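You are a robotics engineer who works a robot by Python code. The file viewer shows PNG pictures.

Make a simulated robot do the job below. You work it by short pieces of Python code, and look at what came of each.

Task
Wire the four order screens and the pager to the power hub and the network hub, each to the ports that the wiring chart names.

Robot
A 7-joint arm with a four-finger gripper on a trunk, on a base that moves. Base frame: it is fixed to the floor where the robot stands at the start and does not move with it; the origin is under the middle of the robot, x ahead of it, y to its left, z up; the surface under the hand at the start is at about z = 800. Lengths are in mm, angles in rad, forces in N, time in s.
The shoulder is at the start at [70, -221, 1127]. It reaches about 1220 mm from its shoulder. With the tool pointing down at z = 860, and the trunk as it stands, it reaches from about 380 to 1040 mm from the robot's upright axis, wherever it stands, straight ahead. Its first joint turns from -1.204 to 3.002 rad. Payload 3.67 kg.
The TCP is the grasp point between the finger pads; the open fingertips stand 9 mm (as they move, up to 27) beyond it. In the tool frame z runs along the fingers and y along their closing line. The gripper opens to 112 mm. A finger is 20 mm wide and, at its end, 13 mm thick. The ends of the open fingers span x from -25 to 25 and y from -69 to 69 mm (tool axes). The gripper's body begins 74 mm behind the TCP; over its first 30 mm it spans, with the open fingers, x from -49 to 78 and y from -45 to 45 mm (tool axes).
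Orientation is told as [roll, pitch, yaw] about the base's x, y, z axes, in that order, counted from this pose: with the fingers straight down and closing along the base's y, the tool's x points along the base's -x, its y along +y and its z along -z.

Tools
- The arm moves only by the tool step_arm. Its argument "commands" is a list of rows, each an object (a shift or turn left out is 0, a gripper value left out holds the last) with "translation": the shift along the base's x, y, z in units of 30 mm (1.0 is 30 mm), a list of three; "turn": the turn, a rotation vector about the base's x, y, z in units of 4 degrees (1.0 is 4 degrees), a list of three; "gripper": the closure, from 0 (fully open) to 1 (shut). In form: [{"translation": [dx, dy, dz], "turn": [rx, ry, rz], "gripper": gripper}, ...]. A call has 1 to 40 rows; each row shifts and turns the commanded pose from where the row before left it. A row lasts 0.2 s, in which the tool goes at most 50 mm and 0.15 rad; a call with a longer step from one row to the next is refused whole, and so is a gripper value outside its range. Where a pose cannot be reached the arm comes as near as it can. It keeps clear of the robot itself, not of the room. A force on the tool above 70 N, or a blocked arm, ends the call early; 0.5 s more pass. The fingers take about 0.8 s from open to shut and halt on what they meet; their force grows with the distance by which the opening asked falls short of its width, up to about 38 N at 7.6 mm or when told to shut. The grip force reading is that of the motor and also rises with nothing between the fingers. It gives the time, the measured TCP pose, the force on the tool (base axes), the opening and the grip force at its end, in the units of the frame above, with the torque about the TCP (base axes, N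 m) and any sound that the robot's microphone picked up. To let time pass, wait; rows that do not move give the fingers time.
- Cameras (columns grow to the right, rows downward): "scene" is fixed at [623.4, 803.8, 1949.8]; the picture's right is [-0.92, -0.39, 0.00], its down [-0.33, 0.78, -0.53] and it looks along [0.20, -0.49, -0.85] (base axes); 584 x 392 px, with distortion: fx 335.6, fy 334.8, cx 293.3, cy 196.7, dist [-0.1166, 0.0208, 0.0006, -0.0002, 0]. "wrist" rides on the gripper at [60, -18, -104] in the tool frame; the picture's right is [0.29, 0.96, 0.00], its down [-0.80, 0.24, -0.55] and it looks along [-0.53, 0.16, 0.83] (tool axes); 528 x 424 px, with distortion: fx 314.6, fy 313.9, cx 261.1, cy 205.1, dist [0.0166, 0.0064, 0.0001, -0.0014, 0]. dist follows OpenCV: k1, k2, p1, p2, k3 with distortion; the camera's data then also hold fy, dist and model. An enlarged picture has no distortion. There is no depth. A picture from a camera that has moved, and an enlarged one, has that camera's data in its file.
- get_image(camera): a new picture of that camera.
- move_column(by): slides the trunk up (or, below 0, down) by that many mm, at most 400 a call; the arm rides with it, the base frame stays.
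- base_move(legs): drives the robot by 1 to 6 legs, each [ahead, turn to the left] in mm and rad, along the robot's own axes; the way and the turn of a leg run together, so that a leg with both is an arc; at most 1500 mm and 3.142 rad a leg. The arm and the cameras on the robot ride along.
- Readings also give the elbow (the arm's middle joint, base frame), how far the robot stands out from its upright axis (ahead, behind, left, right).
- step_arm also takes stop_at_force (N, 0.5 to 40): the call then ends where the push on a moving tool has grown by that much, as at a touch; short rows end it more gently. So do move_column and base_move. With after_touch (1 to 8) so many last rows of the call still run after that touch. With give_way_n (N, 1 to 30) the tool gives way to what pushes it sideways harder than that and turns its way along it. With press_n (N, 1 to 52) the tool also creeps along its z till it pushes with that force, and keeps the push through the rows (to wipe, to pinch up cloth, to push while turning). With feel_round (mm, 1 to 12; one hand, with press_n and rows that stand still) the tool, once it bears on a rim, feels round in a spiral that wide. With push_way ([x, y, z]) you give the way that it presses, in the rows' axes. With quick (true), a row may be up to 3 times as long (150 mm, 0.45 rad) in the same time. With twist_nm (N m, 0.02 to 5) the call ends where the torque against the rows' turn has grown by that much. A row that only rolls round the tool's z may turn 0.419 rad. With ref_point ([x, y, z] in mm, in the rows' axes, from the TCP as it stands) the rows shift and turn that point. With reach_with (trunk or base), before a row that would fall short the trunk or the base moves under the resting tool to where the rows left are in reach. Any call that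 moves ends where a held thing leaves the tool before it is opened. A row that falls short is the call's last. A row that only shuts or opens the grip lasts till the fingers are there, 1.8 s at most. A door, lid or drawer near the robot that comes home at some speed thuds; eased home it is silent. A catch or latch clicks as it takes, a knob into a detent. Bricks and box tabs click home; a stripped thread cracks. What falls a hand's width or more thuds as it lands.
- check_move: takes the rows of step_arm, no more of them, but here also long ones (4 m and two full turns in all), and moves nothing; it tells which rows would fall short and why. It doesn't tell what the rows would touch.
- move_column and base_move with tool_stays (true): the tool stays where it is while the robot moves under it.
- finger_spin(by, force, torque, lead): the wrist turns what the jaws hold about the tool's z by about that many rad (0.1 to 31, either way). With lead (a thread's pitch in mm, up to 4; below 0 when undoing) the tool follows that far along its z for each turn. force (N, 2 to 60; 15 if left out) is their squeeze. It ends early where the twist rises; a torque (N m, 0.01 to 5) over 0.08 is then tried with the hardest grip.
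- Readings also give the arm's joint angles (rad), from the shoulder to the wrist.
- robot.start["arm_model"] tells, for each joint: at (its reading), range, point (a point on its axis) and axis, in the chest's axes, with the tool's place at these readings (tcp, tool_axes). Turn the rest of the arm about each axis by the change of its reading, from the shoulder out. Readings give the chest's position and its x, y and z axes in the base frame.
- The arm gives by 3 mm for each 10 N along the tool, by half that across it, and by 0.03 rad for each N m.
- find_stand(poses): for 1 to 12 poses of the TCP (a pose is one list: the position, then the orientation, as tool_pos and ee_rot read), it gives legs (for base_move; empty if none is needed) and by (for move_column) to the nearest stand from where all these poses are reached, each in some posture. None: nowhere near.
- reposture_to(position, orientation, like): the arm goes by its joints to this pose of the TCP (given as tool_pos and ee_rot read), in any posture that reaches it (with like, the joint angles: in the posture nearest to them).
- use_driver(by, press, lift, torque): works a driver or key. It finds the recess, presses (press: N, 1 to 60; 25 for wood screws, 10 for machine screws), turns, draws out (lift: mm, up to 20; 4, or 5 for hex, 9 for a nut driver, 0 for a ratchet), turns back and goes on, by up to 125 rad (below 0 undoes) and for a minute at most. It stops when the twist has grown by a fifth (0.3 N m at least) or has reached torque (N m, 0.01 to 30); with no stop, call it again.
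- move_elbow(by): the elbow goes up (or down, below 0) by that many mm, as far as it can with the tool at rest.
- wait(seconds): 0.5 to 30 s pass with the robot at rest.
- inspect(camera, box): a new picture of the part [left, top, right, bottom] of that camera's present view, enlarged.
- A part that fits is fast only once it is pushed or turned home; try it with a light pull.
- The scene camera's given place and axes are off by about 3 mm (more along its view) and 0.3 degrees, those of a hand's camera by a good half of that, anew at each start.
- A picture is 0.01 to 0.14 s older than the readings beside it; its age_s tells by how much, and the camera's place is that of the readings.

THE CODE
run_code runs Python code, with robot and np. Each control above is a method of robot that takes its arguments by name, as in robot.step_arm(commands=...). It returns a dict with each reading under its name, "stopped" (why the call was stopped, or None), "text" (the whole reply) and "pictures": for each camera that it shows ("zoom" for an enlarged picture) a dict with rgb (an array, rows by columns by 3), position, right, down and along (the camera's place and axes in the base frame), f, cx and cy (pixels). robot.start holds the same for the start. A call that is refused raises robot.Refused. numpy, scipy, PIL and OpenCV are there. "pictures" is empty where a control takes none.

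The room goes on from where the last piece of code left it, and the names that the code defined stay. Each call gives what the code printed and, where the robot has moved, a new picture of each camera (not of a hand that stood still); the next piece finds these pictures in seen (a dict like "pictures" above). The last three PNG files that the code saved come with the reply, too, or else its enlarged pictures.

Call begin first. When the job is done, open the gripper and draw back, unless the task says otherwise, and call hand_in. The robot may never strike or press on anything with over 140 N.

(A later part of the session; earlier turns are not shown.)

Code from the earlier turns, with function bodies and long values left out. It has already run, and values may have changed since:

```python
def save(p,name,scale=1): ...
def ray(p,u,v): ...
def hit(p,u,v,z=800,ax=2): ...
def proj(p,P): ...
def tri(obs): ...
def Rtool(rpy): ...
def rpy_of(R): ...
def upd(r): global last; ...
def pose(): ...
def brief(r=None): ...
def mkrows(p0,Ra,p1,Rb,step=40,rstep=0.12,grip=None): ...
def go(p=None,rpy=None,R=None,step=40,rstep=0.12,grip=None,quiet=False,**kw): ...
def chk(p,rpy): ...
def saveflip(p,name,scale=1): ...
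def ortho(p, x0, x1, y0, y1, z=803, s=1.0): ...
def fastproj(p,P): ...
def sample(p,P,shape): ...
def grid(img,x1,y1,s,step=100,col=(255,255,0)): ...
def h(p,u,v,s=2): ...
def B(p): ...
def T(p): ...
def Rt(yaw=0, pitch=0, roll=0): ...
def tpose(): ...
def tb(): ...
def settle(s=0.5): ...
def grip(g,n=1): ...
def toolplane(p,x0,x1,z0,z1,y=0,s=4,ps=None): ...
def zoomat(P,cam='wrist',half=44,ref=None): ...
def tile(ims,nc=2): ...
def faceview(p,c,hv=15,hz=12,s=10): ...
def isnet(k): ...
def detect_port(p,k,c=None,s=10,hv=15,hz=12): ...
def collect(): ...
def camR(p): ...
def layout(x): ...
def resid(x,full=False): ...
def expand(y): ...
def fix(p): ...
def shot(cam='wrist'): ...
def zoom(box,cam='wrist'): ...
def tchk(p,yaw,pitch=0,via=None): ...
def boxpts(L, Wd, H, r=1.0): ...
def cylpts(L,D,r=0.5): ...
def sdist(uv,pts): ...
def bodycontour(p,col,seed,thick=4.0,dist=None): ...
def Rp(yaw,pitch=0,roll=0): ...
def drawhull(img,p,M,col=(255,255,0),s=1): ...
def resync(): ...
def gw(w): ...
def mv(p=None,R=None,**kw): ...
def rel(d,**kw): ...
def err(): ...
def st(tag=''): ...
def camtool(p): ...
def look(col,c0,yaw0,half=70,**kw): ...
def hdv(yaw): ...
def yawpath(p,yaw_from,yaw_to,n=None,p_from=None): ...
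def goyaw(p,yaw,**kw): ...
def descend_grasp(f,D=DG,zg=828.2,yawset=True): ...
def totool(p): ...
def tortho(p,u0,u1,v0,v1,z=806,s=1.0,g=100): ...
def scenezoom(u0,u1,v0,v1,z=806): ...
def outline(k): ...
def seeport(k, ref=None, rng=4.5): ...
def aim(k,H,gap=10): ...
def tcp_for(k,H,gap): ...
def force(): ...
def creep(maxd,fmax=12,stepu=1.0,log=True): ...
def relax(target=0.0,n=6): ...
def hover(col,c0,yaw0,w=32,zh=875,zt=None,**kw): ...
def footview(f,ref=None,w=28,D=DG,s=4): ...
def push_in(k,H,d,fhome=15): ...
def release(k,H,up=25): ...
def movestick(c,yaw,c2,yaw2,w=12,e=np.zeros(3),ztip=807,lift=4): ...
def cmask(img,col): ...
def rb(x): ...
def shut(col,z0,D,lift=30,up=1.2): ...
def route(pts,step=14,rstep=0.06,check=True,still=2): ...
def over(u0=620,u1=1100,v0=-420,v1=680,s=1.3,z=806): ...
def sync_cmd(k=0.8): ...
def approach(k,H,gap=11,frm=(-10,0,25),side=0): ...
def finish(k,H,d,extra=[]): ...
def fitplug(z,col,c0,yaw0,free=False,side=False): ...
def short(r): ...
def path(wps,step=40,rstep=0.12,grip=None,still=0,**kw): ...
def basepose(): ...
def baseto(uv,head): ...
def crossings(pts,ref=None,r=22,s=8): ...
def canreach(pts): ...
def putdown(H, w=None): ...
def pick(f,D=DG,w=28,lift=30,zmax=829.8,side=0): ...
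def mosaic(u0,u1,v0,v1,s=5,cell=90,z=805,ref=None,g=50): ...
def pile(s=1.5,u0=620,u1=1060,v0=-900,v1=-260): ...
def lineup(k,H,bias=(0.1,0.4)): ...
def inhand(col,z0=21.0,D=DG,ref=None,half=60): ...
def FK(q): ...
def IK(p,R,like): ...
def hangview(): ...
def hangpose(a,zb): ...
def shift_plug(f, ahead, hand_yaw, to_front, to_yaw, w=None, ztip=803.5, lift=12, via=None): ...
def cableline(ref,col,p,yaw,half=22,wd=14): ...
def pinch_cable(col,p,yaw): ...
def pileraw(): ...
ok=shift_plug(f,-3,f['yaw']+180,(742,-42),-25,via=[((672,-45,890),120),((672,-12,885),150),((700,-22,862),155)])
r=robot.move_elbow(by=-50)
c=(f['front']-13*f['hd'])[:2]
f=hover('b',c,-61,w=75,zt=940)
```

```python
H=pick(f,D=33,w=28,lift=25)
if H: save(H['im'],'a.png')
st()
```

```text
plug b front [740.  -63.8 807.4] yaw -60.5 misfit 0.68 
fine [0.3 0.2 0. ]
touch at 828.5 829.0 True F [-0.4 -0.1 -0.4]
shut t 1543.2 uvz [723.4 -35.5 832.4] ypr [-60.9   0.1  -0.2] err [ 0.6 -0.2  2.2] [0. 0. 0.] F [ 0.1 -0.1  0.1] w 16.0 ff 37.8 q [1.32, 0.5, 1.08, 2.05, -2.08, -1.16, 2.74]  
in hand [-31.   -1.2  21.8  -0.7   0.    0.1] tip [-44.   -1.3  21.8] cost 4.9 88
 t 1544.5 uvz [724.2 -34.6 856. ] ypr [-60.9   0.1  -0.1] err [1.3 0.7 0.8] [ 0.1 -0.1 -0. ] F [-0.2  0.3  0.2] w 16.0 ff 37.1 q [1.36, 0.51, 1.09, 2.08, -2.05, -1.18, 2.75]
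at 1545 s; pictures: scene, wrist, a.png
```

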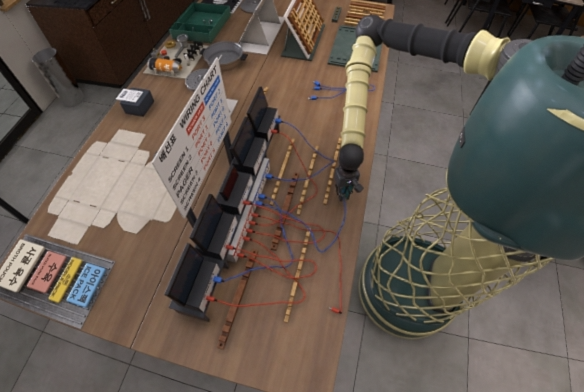

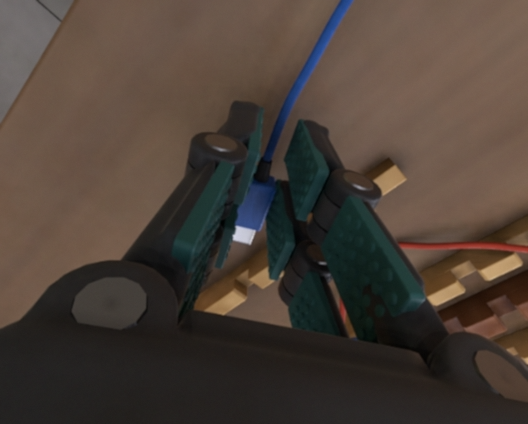

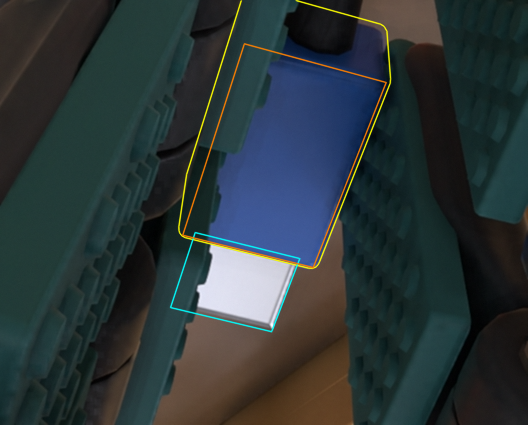

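```python
r=route([((735,50,960),-40),((750,160,1060),-15),((810,225,1070),0),((890,252,1035),0),((975,258,985),0)],step=12)
k='S2n'
if r is not None and approach(k,H):
    d,H,ims=lineup(k,H)
    save(tile(ims),'a.png',1.0); print(d)
```

```text
route t 1556.2 uvz [973.2 258.4 985.1] ypr [-0.4 -0.2  0.2] err [-1.8  0.4  0.1] [ 0.2 -0.2 -0.4] F [ 0.3  0.4 -0.3] w 16.0 ff 37.0 q [1.52, -0.07, 1.28, 1.25, -1.54, -1.28, 1.3]  
before S2n t 1559.6 uvz [1013.5  259.8  942.6] ypr [ 0.2 -0.2  0.2] err [ 0.7  0.5 -0.5] [ 0.2 -0.2  0.2] F [0.3 0.1 0.1] w 16.0 ff 37.7 q [1.47, -0.13, 1.24, 1.08, -1.52, -1.24, 1.18]  
in hand [-31.1  -1.   21.8  -0.3  -0.    0.1] tip [-44.1  -1.   21.8] cost 3.6 87
S2n seen off [ 0.  -0.5 -0.7] q 0.53 port-tip [10.55 -1.21  1.23] tool [1012.8  259.6  941.8] [1013.5  259.8  942.6]
S2n seen off [ 0.  -0.8  0.4] q 0.57 port-tip [ 8.21 -0.22 -0.14] tool [1015.4  258.4  943.7] [1015.3  259.6  944. ]
[ 8.21 -0.22 -0.14]
at 1561 s; pictures: scene, wrist, a.png
```

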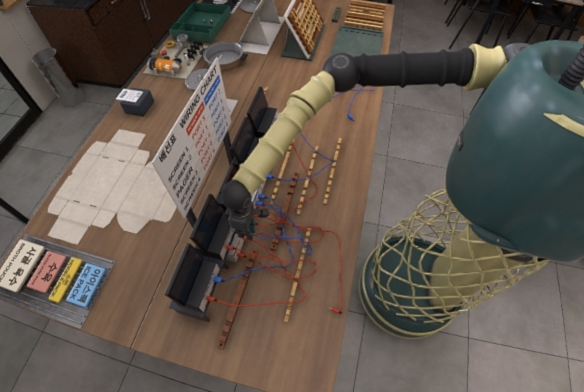

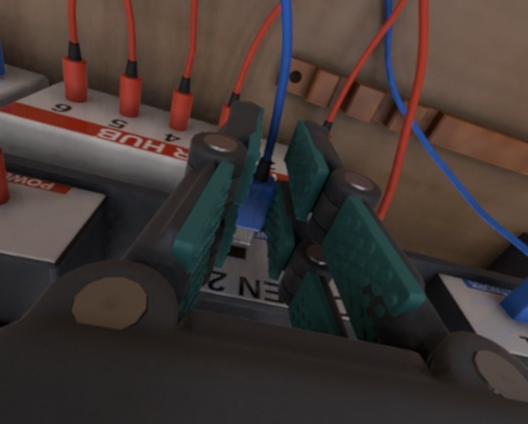

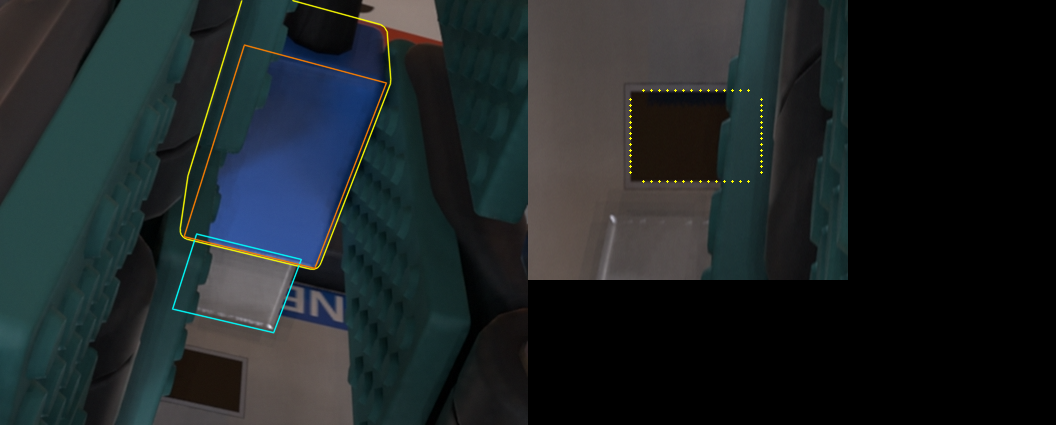

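```python
ok=finish(k,H,d)
print(ok)
if ok: rel([-40,0,70]); st()
```

```text
-1.5:(-0.1 -0.1 -0.1) -0.5:(-0.1 -0.2 0.0) 0.2:(-1.0 -0.3 1.3) 1.1:(-1.4 0.3 0.3) 2.0:(-1.6 0.5 0.8) 2.5:(-3.2 -1.3 2.5) 3.5:(-3.3 0.8 0.7) 4.6:(-3.0 0.7 0.9) 5.6:(-3.2 1.3 0.9) 6.2:(-4.2 0.3 0.9) 6.7:(-6.0 -1.1 0.6) 7.2:(-7.6 -1.2 0.8) 7.8:(-8.9 -1.4 0.3) 8.8:(-9.1 -1.5 1.0) 10.1:(-8.1 0.3 0.3) 11.1:(-8.1 -0.7 0.6) snap 12.2:(-7.6 0.7 -1.4) 13.1:(-7.9 1.4 -1.5) 12.9:(-12.1 0.5 0.6) 12.9:(-15.2 -2.5 0.6)
S2n home side shift [-0.5  1.1]
light pull [2.4 1.2 0.9] drew 1.8 
off t 1593.5 uvz [1008.5  260.3  994.4] ypr [ 0.2 -0.1  0.3] err [-0.1  2.2 -1.5] [ 0.3 -0.1  0.2] F [-0.2  0.2  0.1] w 23.9 ff 0.1 q [1.52, -0.1, 1.28, 1.14, -1.5, -1.28, 1.2]  
True
 t 1594.6 uvz [ 967.9  258.  1067.3] ypr [ 0.3 -0.2  0.3] err [-0.7 -0.1  1.4] [ 0.3 -0.2  0.3] F [-0.5 -0.2  0. ] w 23.9 ff 0.1 q [1.58, -0.05, 1.33, 1.31, -1.5, -1.34, 1.31]
at 1595 s; pictures: scene, wrist, a.png
```

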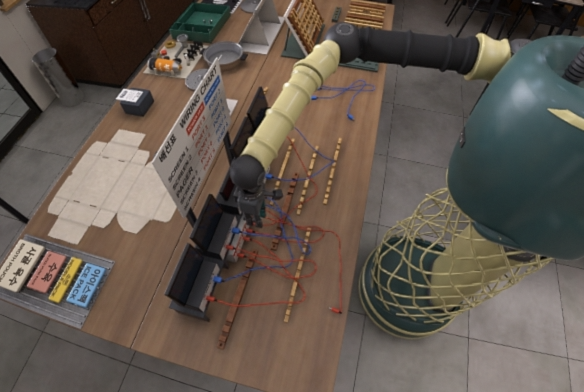

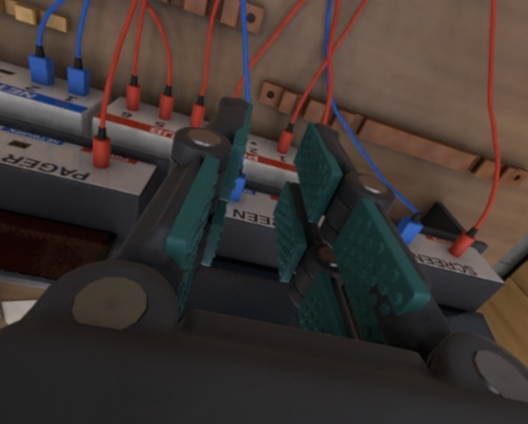

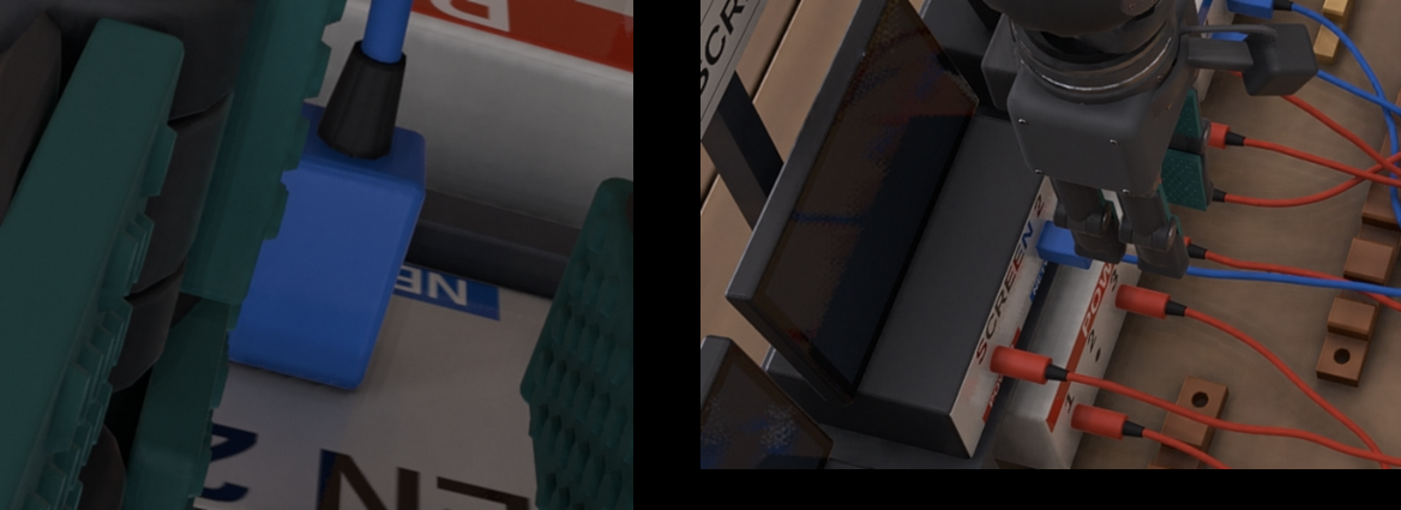

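```python
p=robot.get_image(camera='scene')['pictures']['scene']
a=tortho(p,600,1100,-420,680,806,1.3,50); save(a,'a.png')
b=pile(); save(b,'b.png')
r=route([((850,100,1080),0),((850,-300,1080),0),((900,-600,1060),0)],step=40)
grip(gw(100))
ref=shot()
save(tortho(ref,640,1040,-860,-420,806,2.2,50),'c.png')
```

```text
route t 1600.8 uvz [ 900.2 -602.1 1058.5] ypr [ 0.2 -0.2  0.3] err [ 0.2 -2.1 -1.5] [ 0.3 -0.2  0.2] F [ 0.  -0.2 -0.2] w 23.9 ff 0.1 q [1.78, 1.29, 1.09, 1.69, -1.54, -1.29, 0.35]
at 1602 s; pictures: scene, wrist, a.png, b.png, c.png
```

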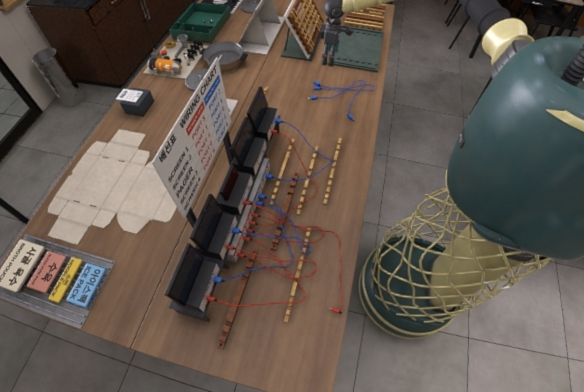

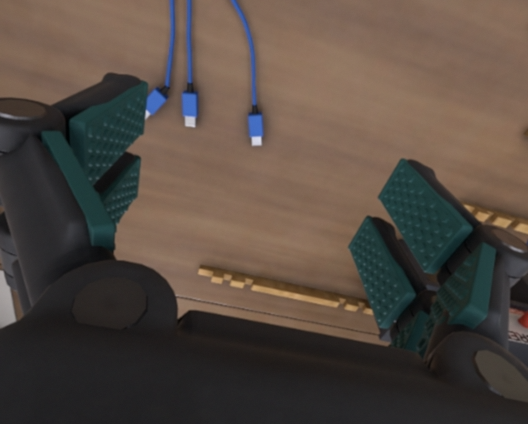

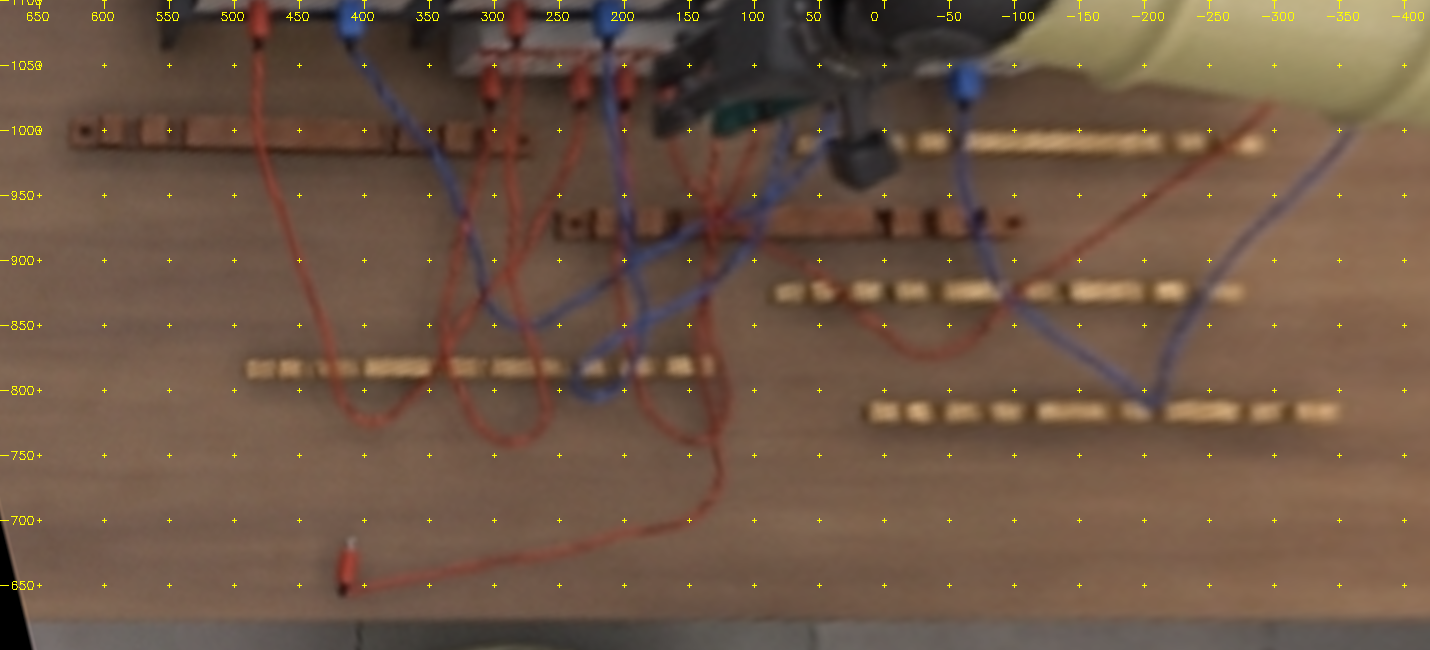

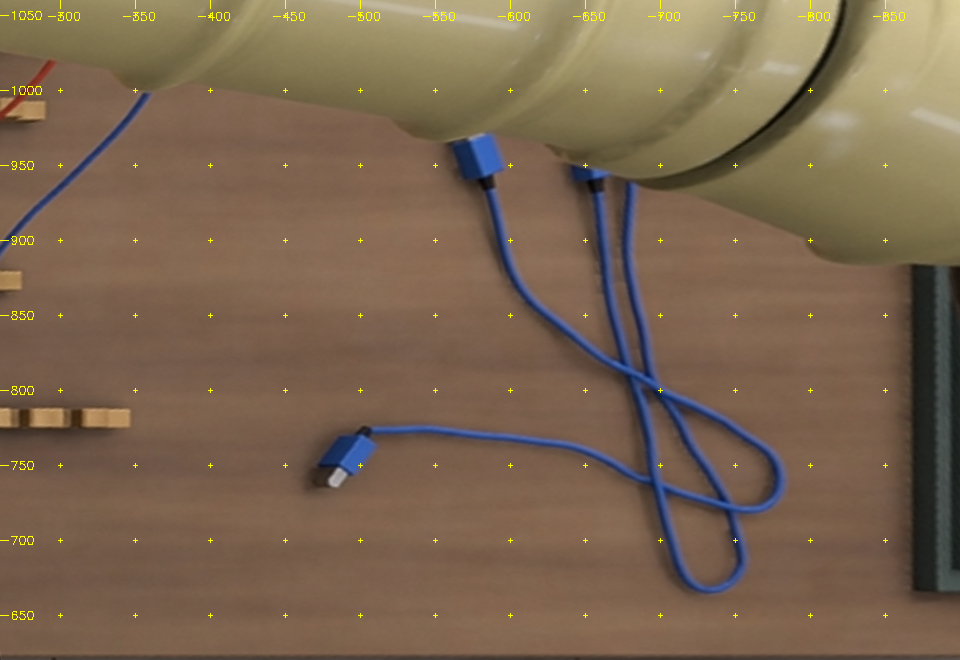

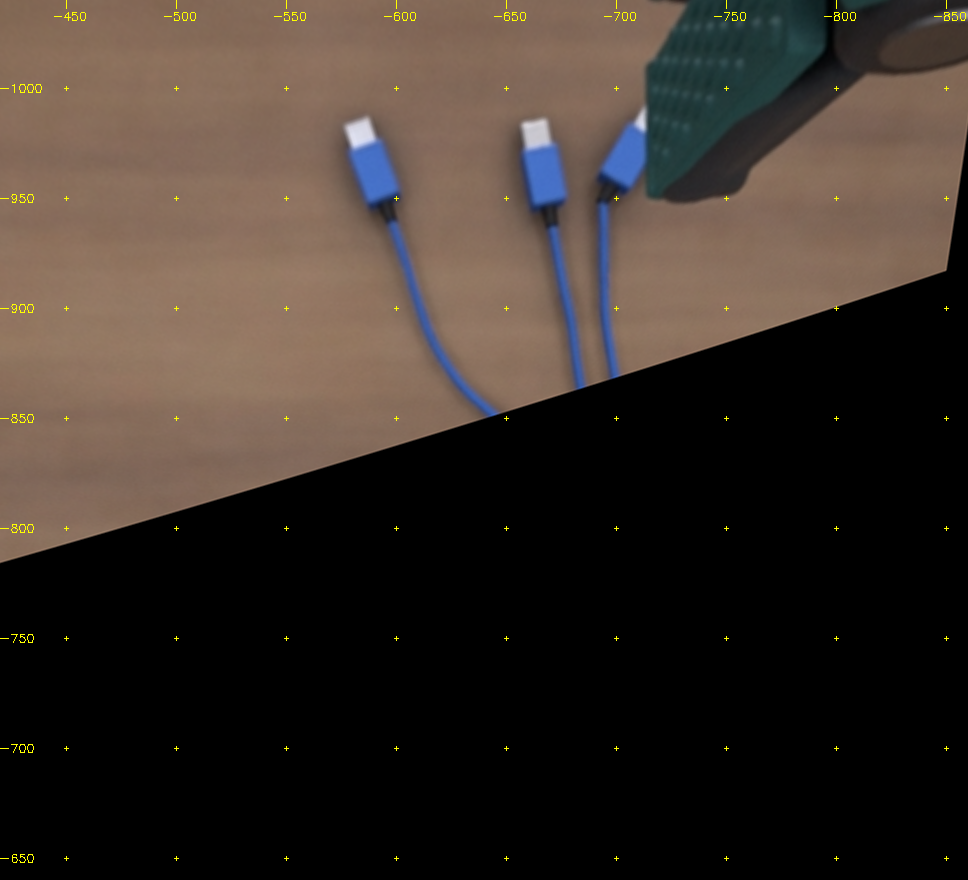

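```python
f=hover('b',[961,-590],20,w=75,zt=960)
save(tile([f['im'],footview(f)]),'a.png')
```

```text
hover t 1605.5 uvz [ 940.9 -596.4  875.6] ypr [20.  -0.1 -0.2] err [-1.3  0.5  0.6] [-0.1 -0.1  0. ] F [-0.1 -0.2  0. ] w 74.5 ff 0.0 q [1.57, 1.09, 0.98, 1.46, -1.5, -0.99, -0.03]  
plug b front [ 972.9 -586.4  807.4] yaw 20.2 misfit 0.22
at 1606 s; pictures: scene, wrist, a.png
```

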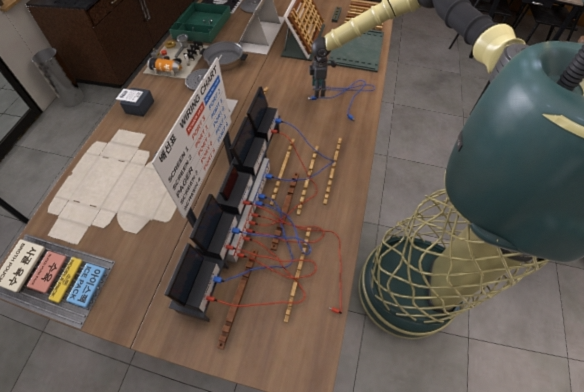

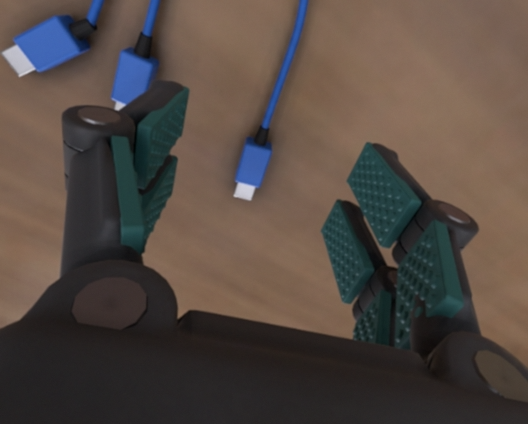

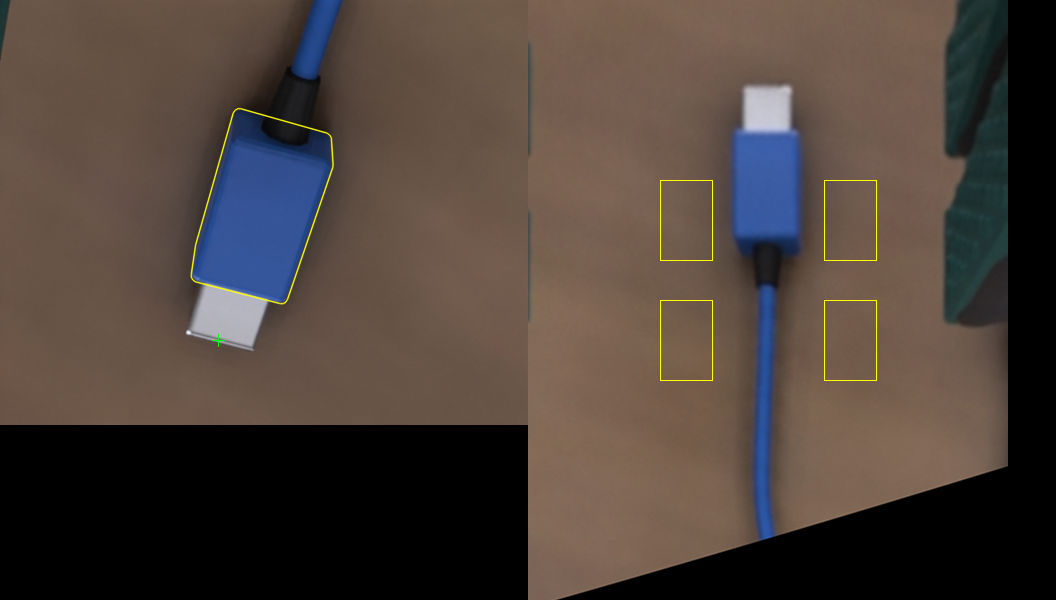

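```python
H=pick(f,D=33,w=28,lift=25)
if H:
    r=route([((900,-650,960),10),((830,-760,1080),0),((790,-830,1200),0),((790,-840,1330),0)],step=10)
    save(tile([H['im']]),'a.png'); save(pile(),'b.png')
```

```text
plug b front [ 973.8 -586.1  807.4] yaw 20.3 misfit 0.18 
fine [ 0.3 -0.2  0. ]
touch at 828.1 828.4 True F [ 0.6 -0.3 -1. ]
shut t 1613.0 uvz [ 943.2 -598.3  828.4] ypr [20.   0.   0.2] err [ 0.7 -1.2 -1.2] [ 0.1  0.  -0. ] F [-0.1  0.1 -0.3] w 15.8 ff 37.5 q [1.49, 1.03, 0.97, 1.38, -1.47, -0.91, -0.06]  
in hand [-33.5  -0.3  21.5  -0.7   0.   -0. ] tip [-46.5  -0.5  21.5] cost 2.7 89
route t 1628.7 uvz [ 790.9 -839.1 1329.5] ypr [ 0.3  0.2 -0.3] err [ 0.9  0.9 -0.5] [-0.3  0.2  0.3] F [ 0.   0.  -0.2] w 15.8 ff 37.5 q [2.26, 1.51, 1.19, 1.52, -1.58, -1.89, -0.04]
at 1629 s; pictures: scene, wrist, a.png, b.png
```

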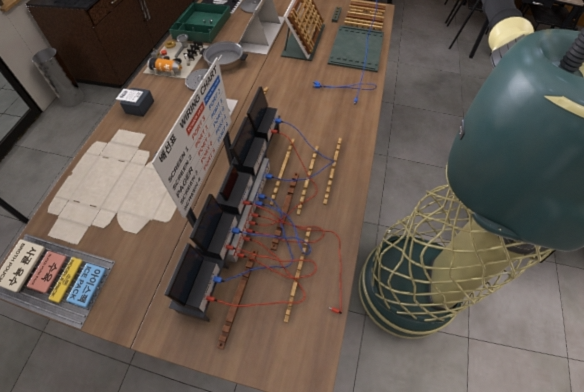

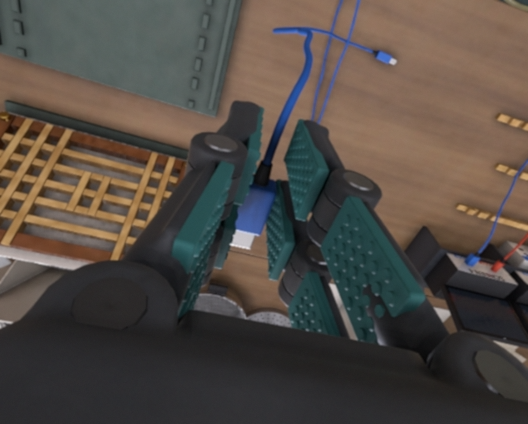

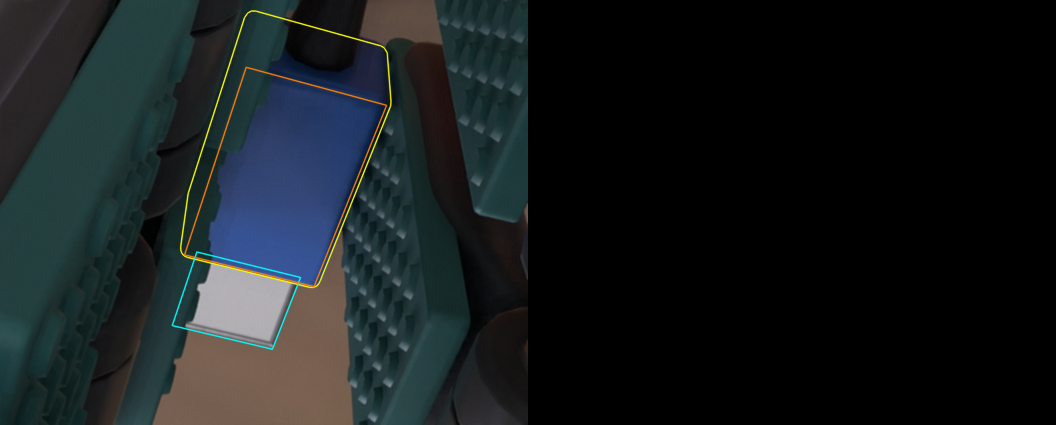

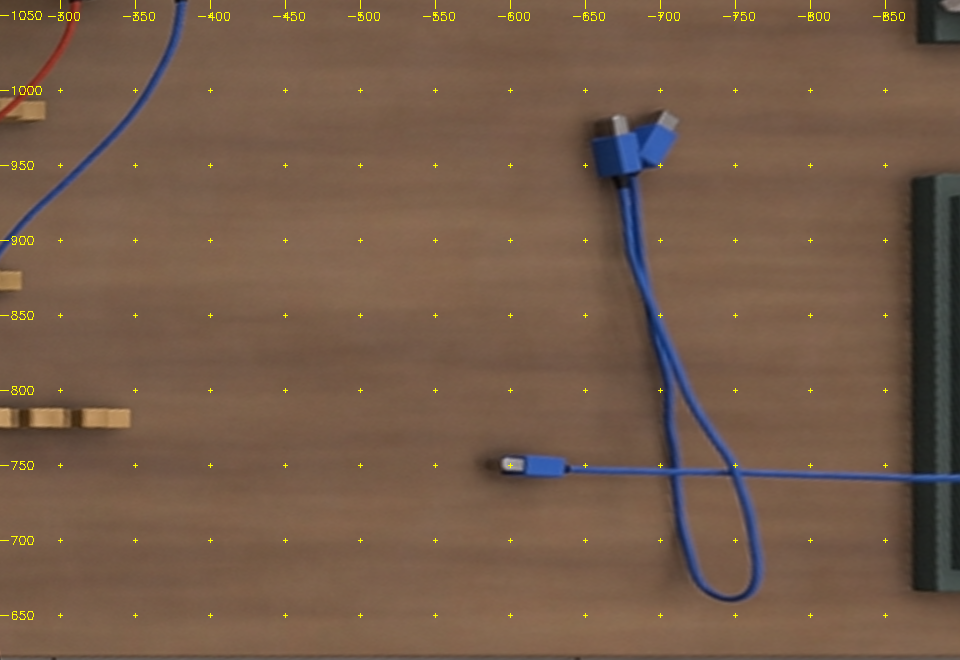

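```python
r=route([((800,-820,1400),0),((810,-790,1470),0),((815,-760,1545),0)],step=6)
settle(1.0)
save(pile(),'b.png')
```

```text
route t 1639.4 uvz [ 813.3 -759.7 1546. ] ypr [ 0.3  0.2 -0.2] err [-1.7  0.3  1. ] [-0.2  0.2  0.3] F [-0.   0.1 -0.4] w 15.8 ff 37.5 q [2.71, 1.23, 0.86, 1.36, -1.34, -2.02, 0.02]
at 1641 s; pictures: scene, wrist, b.png
```

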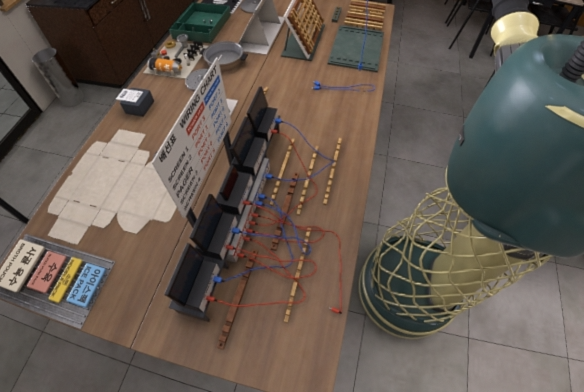

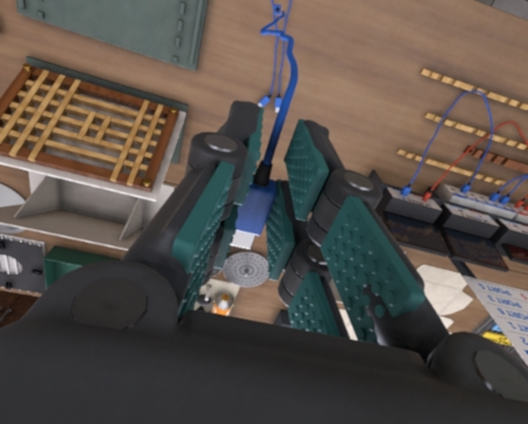

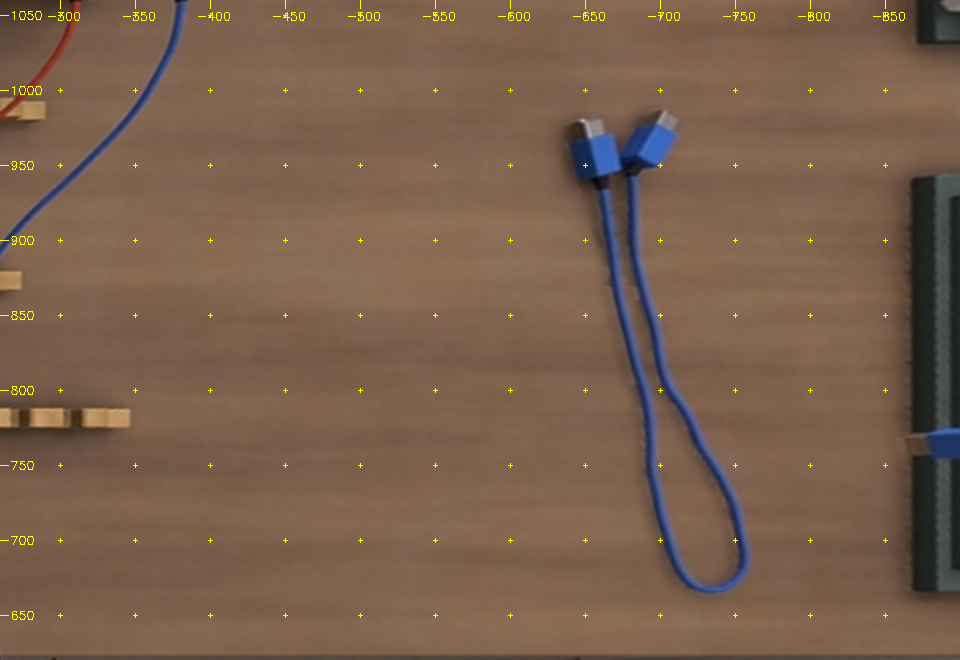

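```python
r=route([((790,-500,1535),0),((750,-150,1530),0),((735,70,1525),0)],step=14)
r=route([((735,70,1480),0)],step=8)
settle(2.0)
z=zoomat(B([695,70,850]),'scene',45)
```

```text
route t 1658.5 uvz [ 733.9   71.2 1526.7] ypr [ 0.2  0.2 -0.3] err [-1.1  1.2  1.7] [-0.3  0.2  0.2] F [0.1 0.1 0.3] w 15.8 ff 37.6 q [2.61, 0.32, 1.18, 1.89, -0.62, -1.37, 1.23]  
route t 1660.5 uvz [ 733.7   72.  1480.6] ypr [ 0.3  0.2 -0.3] err [-1.3  2.   0.6] [-0.3  0.2  0.3] F [ 0.3 -0.1 -0.4] w 15.8 ff 38.1 q [2.59, 0.31, 1.15, 1.96, -0.65, -1.29, 1.25]
at 1663 s; pictures: scene, wrist, 1862_zoom.png
```

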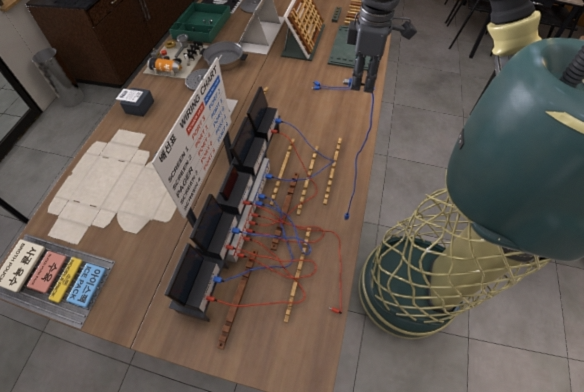

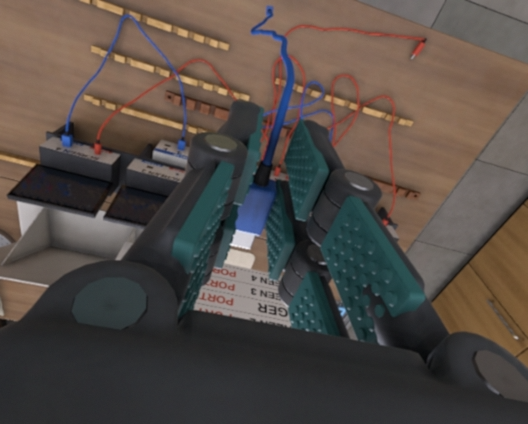

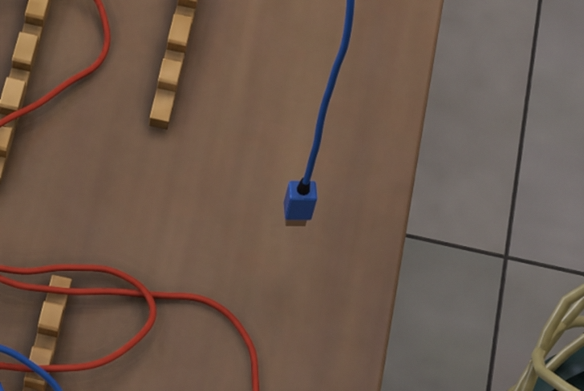

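```python
r=route([((738,65,1455),0),((738,0,1444),0),((738,-60,1420),0),((738,-90,1380),0)],step=6)
settle(0.6)
z=zoomat(B([690,50,810]),'scene',45)
```

```text
route t 1670.6 uvz [ 738.1  -88.  1381.3] ypr [ 0.2  0.2 -0.3] err [0.1 2.  1.3] [-0.3  0.2  0.2] F [ 0.2 -0.2 -0.2] w 15.8 ff 37.9 q [2.56, 0.59, 0.97, 2.22, -0.87, -1.21, 1.2]
at 1671 s; pictures: scene, wrist, 1868_zoom.png
```

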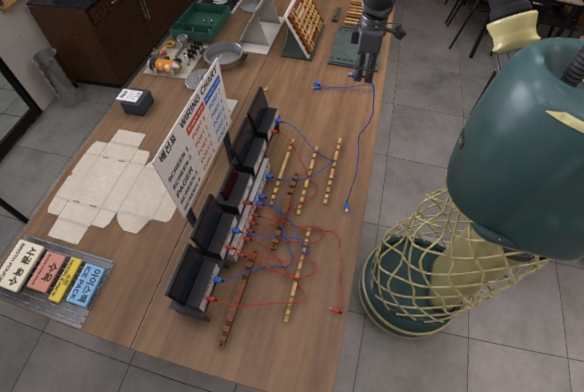

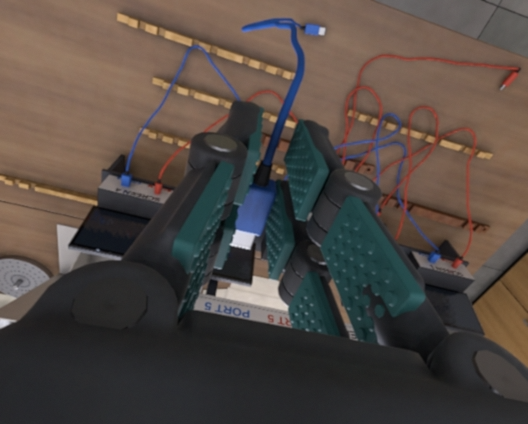

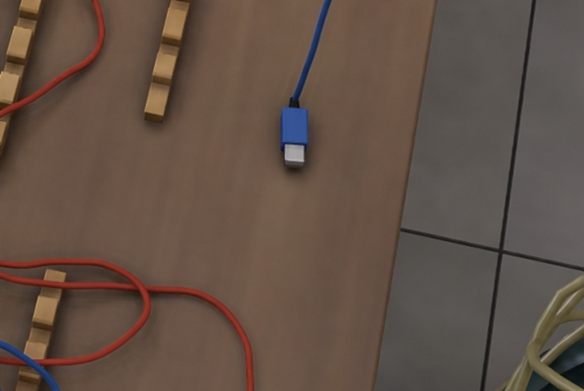

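```python
r=route([((738,-170,1290),0),((755,-195,1190),0),((810,-160,1090),0),((885,-110,990),0),((965,-87,900),0)],step=12)
k='N6'
if r is not None and approach(k,H,frm=(-6,0,25)):
    d,H,ims=lineup(k,H)
    save(tile(ims),'a.png',1.0); print(d)
```

```text
route t 1684.0 uvz [963.8 -85.5 899.8] ypr [ 0.2 -0.1 -0.1] err [-1.2  1.5 -0.2] [-0.1 -0.1  0.2] F [ 0.2  0.2 -0.4] w 15.8 ff 37.4 q [1.76, 0.31, 0.72, 1.64, -1.39, -0.78, 1.14]  
before N6 t 1687.3 uvz [991.4 -86.2 850. ] ypr [-0.1  0.  -0.1] err [1.2 0.3 0.1] [-0.1  0.  -0.1] F [-0.3 -0.4  0.1] w 15.8 ff 38.2 q [1.67, 0.28, 0.73, 1.51, -1.37, -0.77, 1.07]  
in hand [-33.7  -0.2  21.5  -0.5   0.1  -0.1] tip [-46.7  -0.3  21.5] cost 3.9 91
N6 seen off [0.  0.1 0.2] q 0.59 port-tip [ 9.56 -0.75  0.7 ] tool [991.4 -85.6 849.6] [991.4 -86.2 850. ]
N6 seen off [0.  0.2 0. ] q 0.6 port-tip [ 8.53  0.26 -1.01] tool [992.4 -86.5 851.3] [992.7 -86.8 851.6]
N6 seen off [ 0.  -1.1  0. ] q 0.63 port-tip [ 8.87  0.69 -0.  ] tool [992.2 -88.3 850.2] [991.8 -86.9 850.9]
[ 8.87  0.69 -0.  ]
at 1689 s; pictures: scene, wrist, a.png
```

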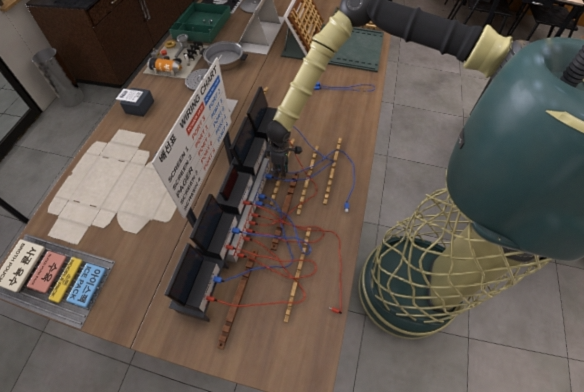

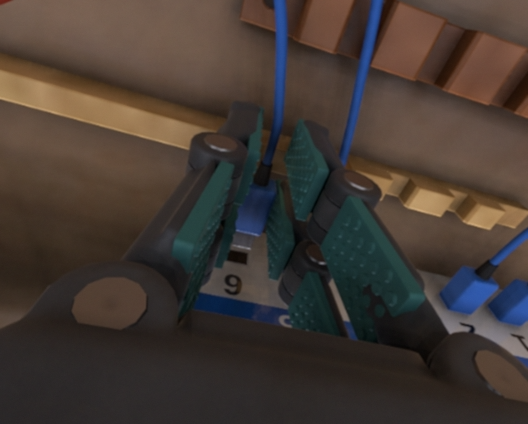

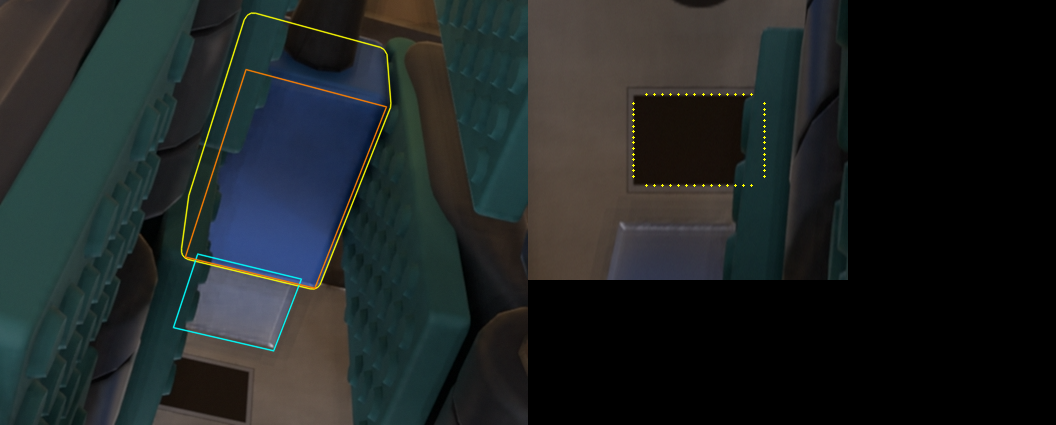

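```python
ok=finish(k,H,d)
print(ok)
if ok: rel([-40,0,70]); st()
```

```text
-1.5:(0.2 0.1 0.1) -0.6:(-0.4 -0.0 0.3) 0.5:(0.3 0.1 0.1) 1.5:(0.2 0.1 -0.0) 2.5:(0.0 0.3 -0.6) 3.0:(-1.6 -0.1 -1.2) 3.9:(-2.1 -0.2 -1.0) 4.8:(-2.4 -0.3 -1.3) 5.7:(-2.8 0.5 -0.7) 6.5:(-3.2 0.1 -1.7) 7.6:(-3.1 -0.4 0.3) 8.4:(-3.5 -1.1 0.3) 8.7:(-5.8 0.3 0.5) 9.0:(-8.2 -0.2 0.7) 10.1:(-7.9 0.3 0.4) 10.4:(-10.3 0.1 1.0) 11.8:(-9.1 -0.6 0.7) 12.9:(-8.8 -0.2 0.6) 13.8:(-8.9 0.0 0.8) snap 14.9:(-8.7 1.6 -1.7) 15.4:(-10.4 -0.0 0.4) 15.5:(-13.2 -1.0 1.5)
N6 home side shift [ 0.1 -1.1]
light pull [2.7 0.2 0.7] drew 1.6 
off t 1724.4 uvz [990.4 -86.2 899.6] ypr [-0.4 -0.  -0.1] err [ 1.8 -0.2  0.7] [-0.1  0.  -0.4] F [-0.6 -0.   0.5] w 23.8 ff 0.1 q [1.74, 0.31, 0.75, 1.58, -1.35, -0.82, 1.08]  
True
 t 1725.4 uvz [948.5 -85.7 969.4] ypr [-0.4 -0.2 -0.1] err [-0.1  0.3  0.5] [-0.1 -0.2 -0.4] F [ 0.2 -0.9  0.9] w 23.8 ff 0.0 q [1.86, 0.35, 0.74, 1.74, -1.36, -0.83, 1.17]
at 1725 s; pictures: scene, wrist, a.png
```

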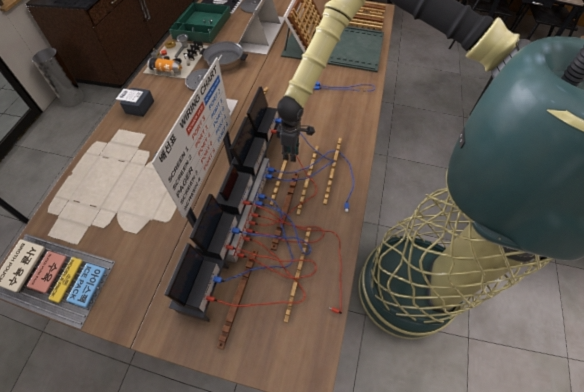

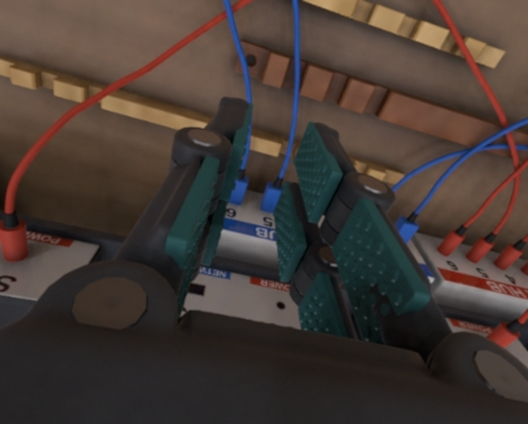

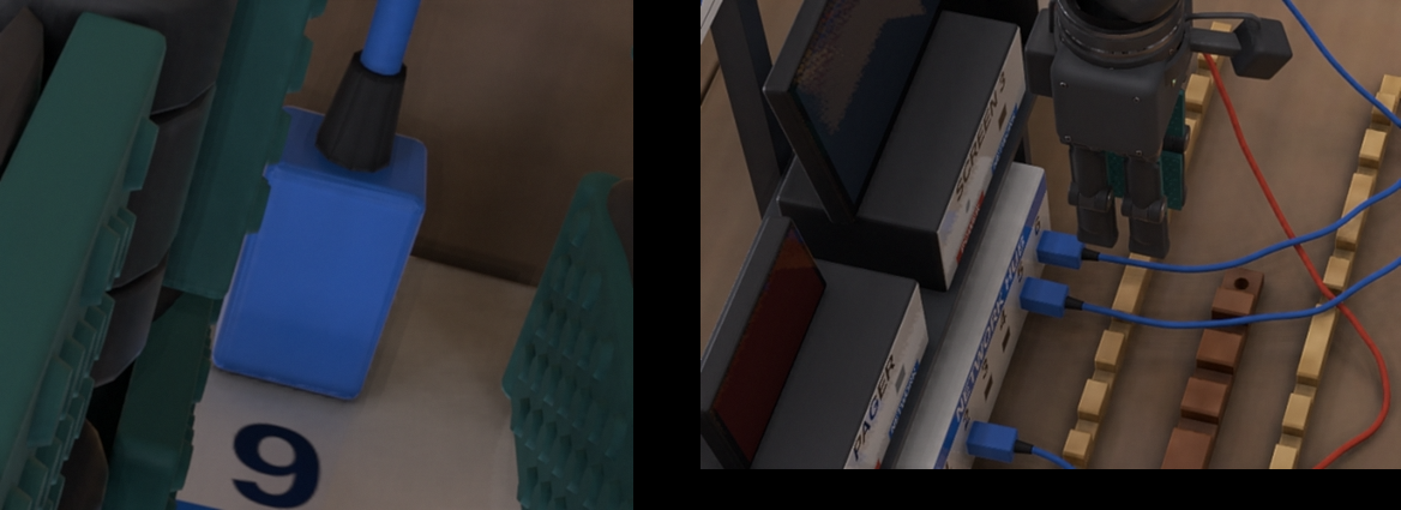

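```python
r=route([((880,-200,1060),0),((900,-560,1040),0)],step=40)
f=hover('b',[968,-706],-35,w=75,zt=1000)
f1=look('b',[961,-668],10)
save(tile([f['im'],f1['im'],footview(f,w=26,D=-4),footview(f1,w=22)]),'a.png')
save(over(),'b.png')
```

```text
route t 1729.7 uvz [ 901.4 -561.  1040.5] ypr [-0.4  0.3 -0.1] err [ 1.4 -1.   0.5] [-0.1  0.3 -0.4] F [-0.2 -0.5  0.2] w 23.8 ff 0.1 q [2.18, 1.08, 0.47, 1.73, -1.35, -1.01, 0.41]  
hover t 1734.0 uvz [ 952.1 -694.3  874.3] ypr [-35.3   0.4   0.2] err [ 0.5  0.2 -0.7] [ 0.4  0.2 -0.3] F [ 0.1 -0.  -0.1] w 74.7 ff 0.0 q [1.74, 0.96, 0.56, 1.24, -1.07, -0.82, 0.6]  
plug b front [ 978.9 -711.4  807.4] yaw -30.5 misfit 0.22 
plug b front [ 973.9 -666.7  807.4] yaw 13.7 misfit 0.18
at 1734 s; pictures: scene, wrist, a.png, b.png
```

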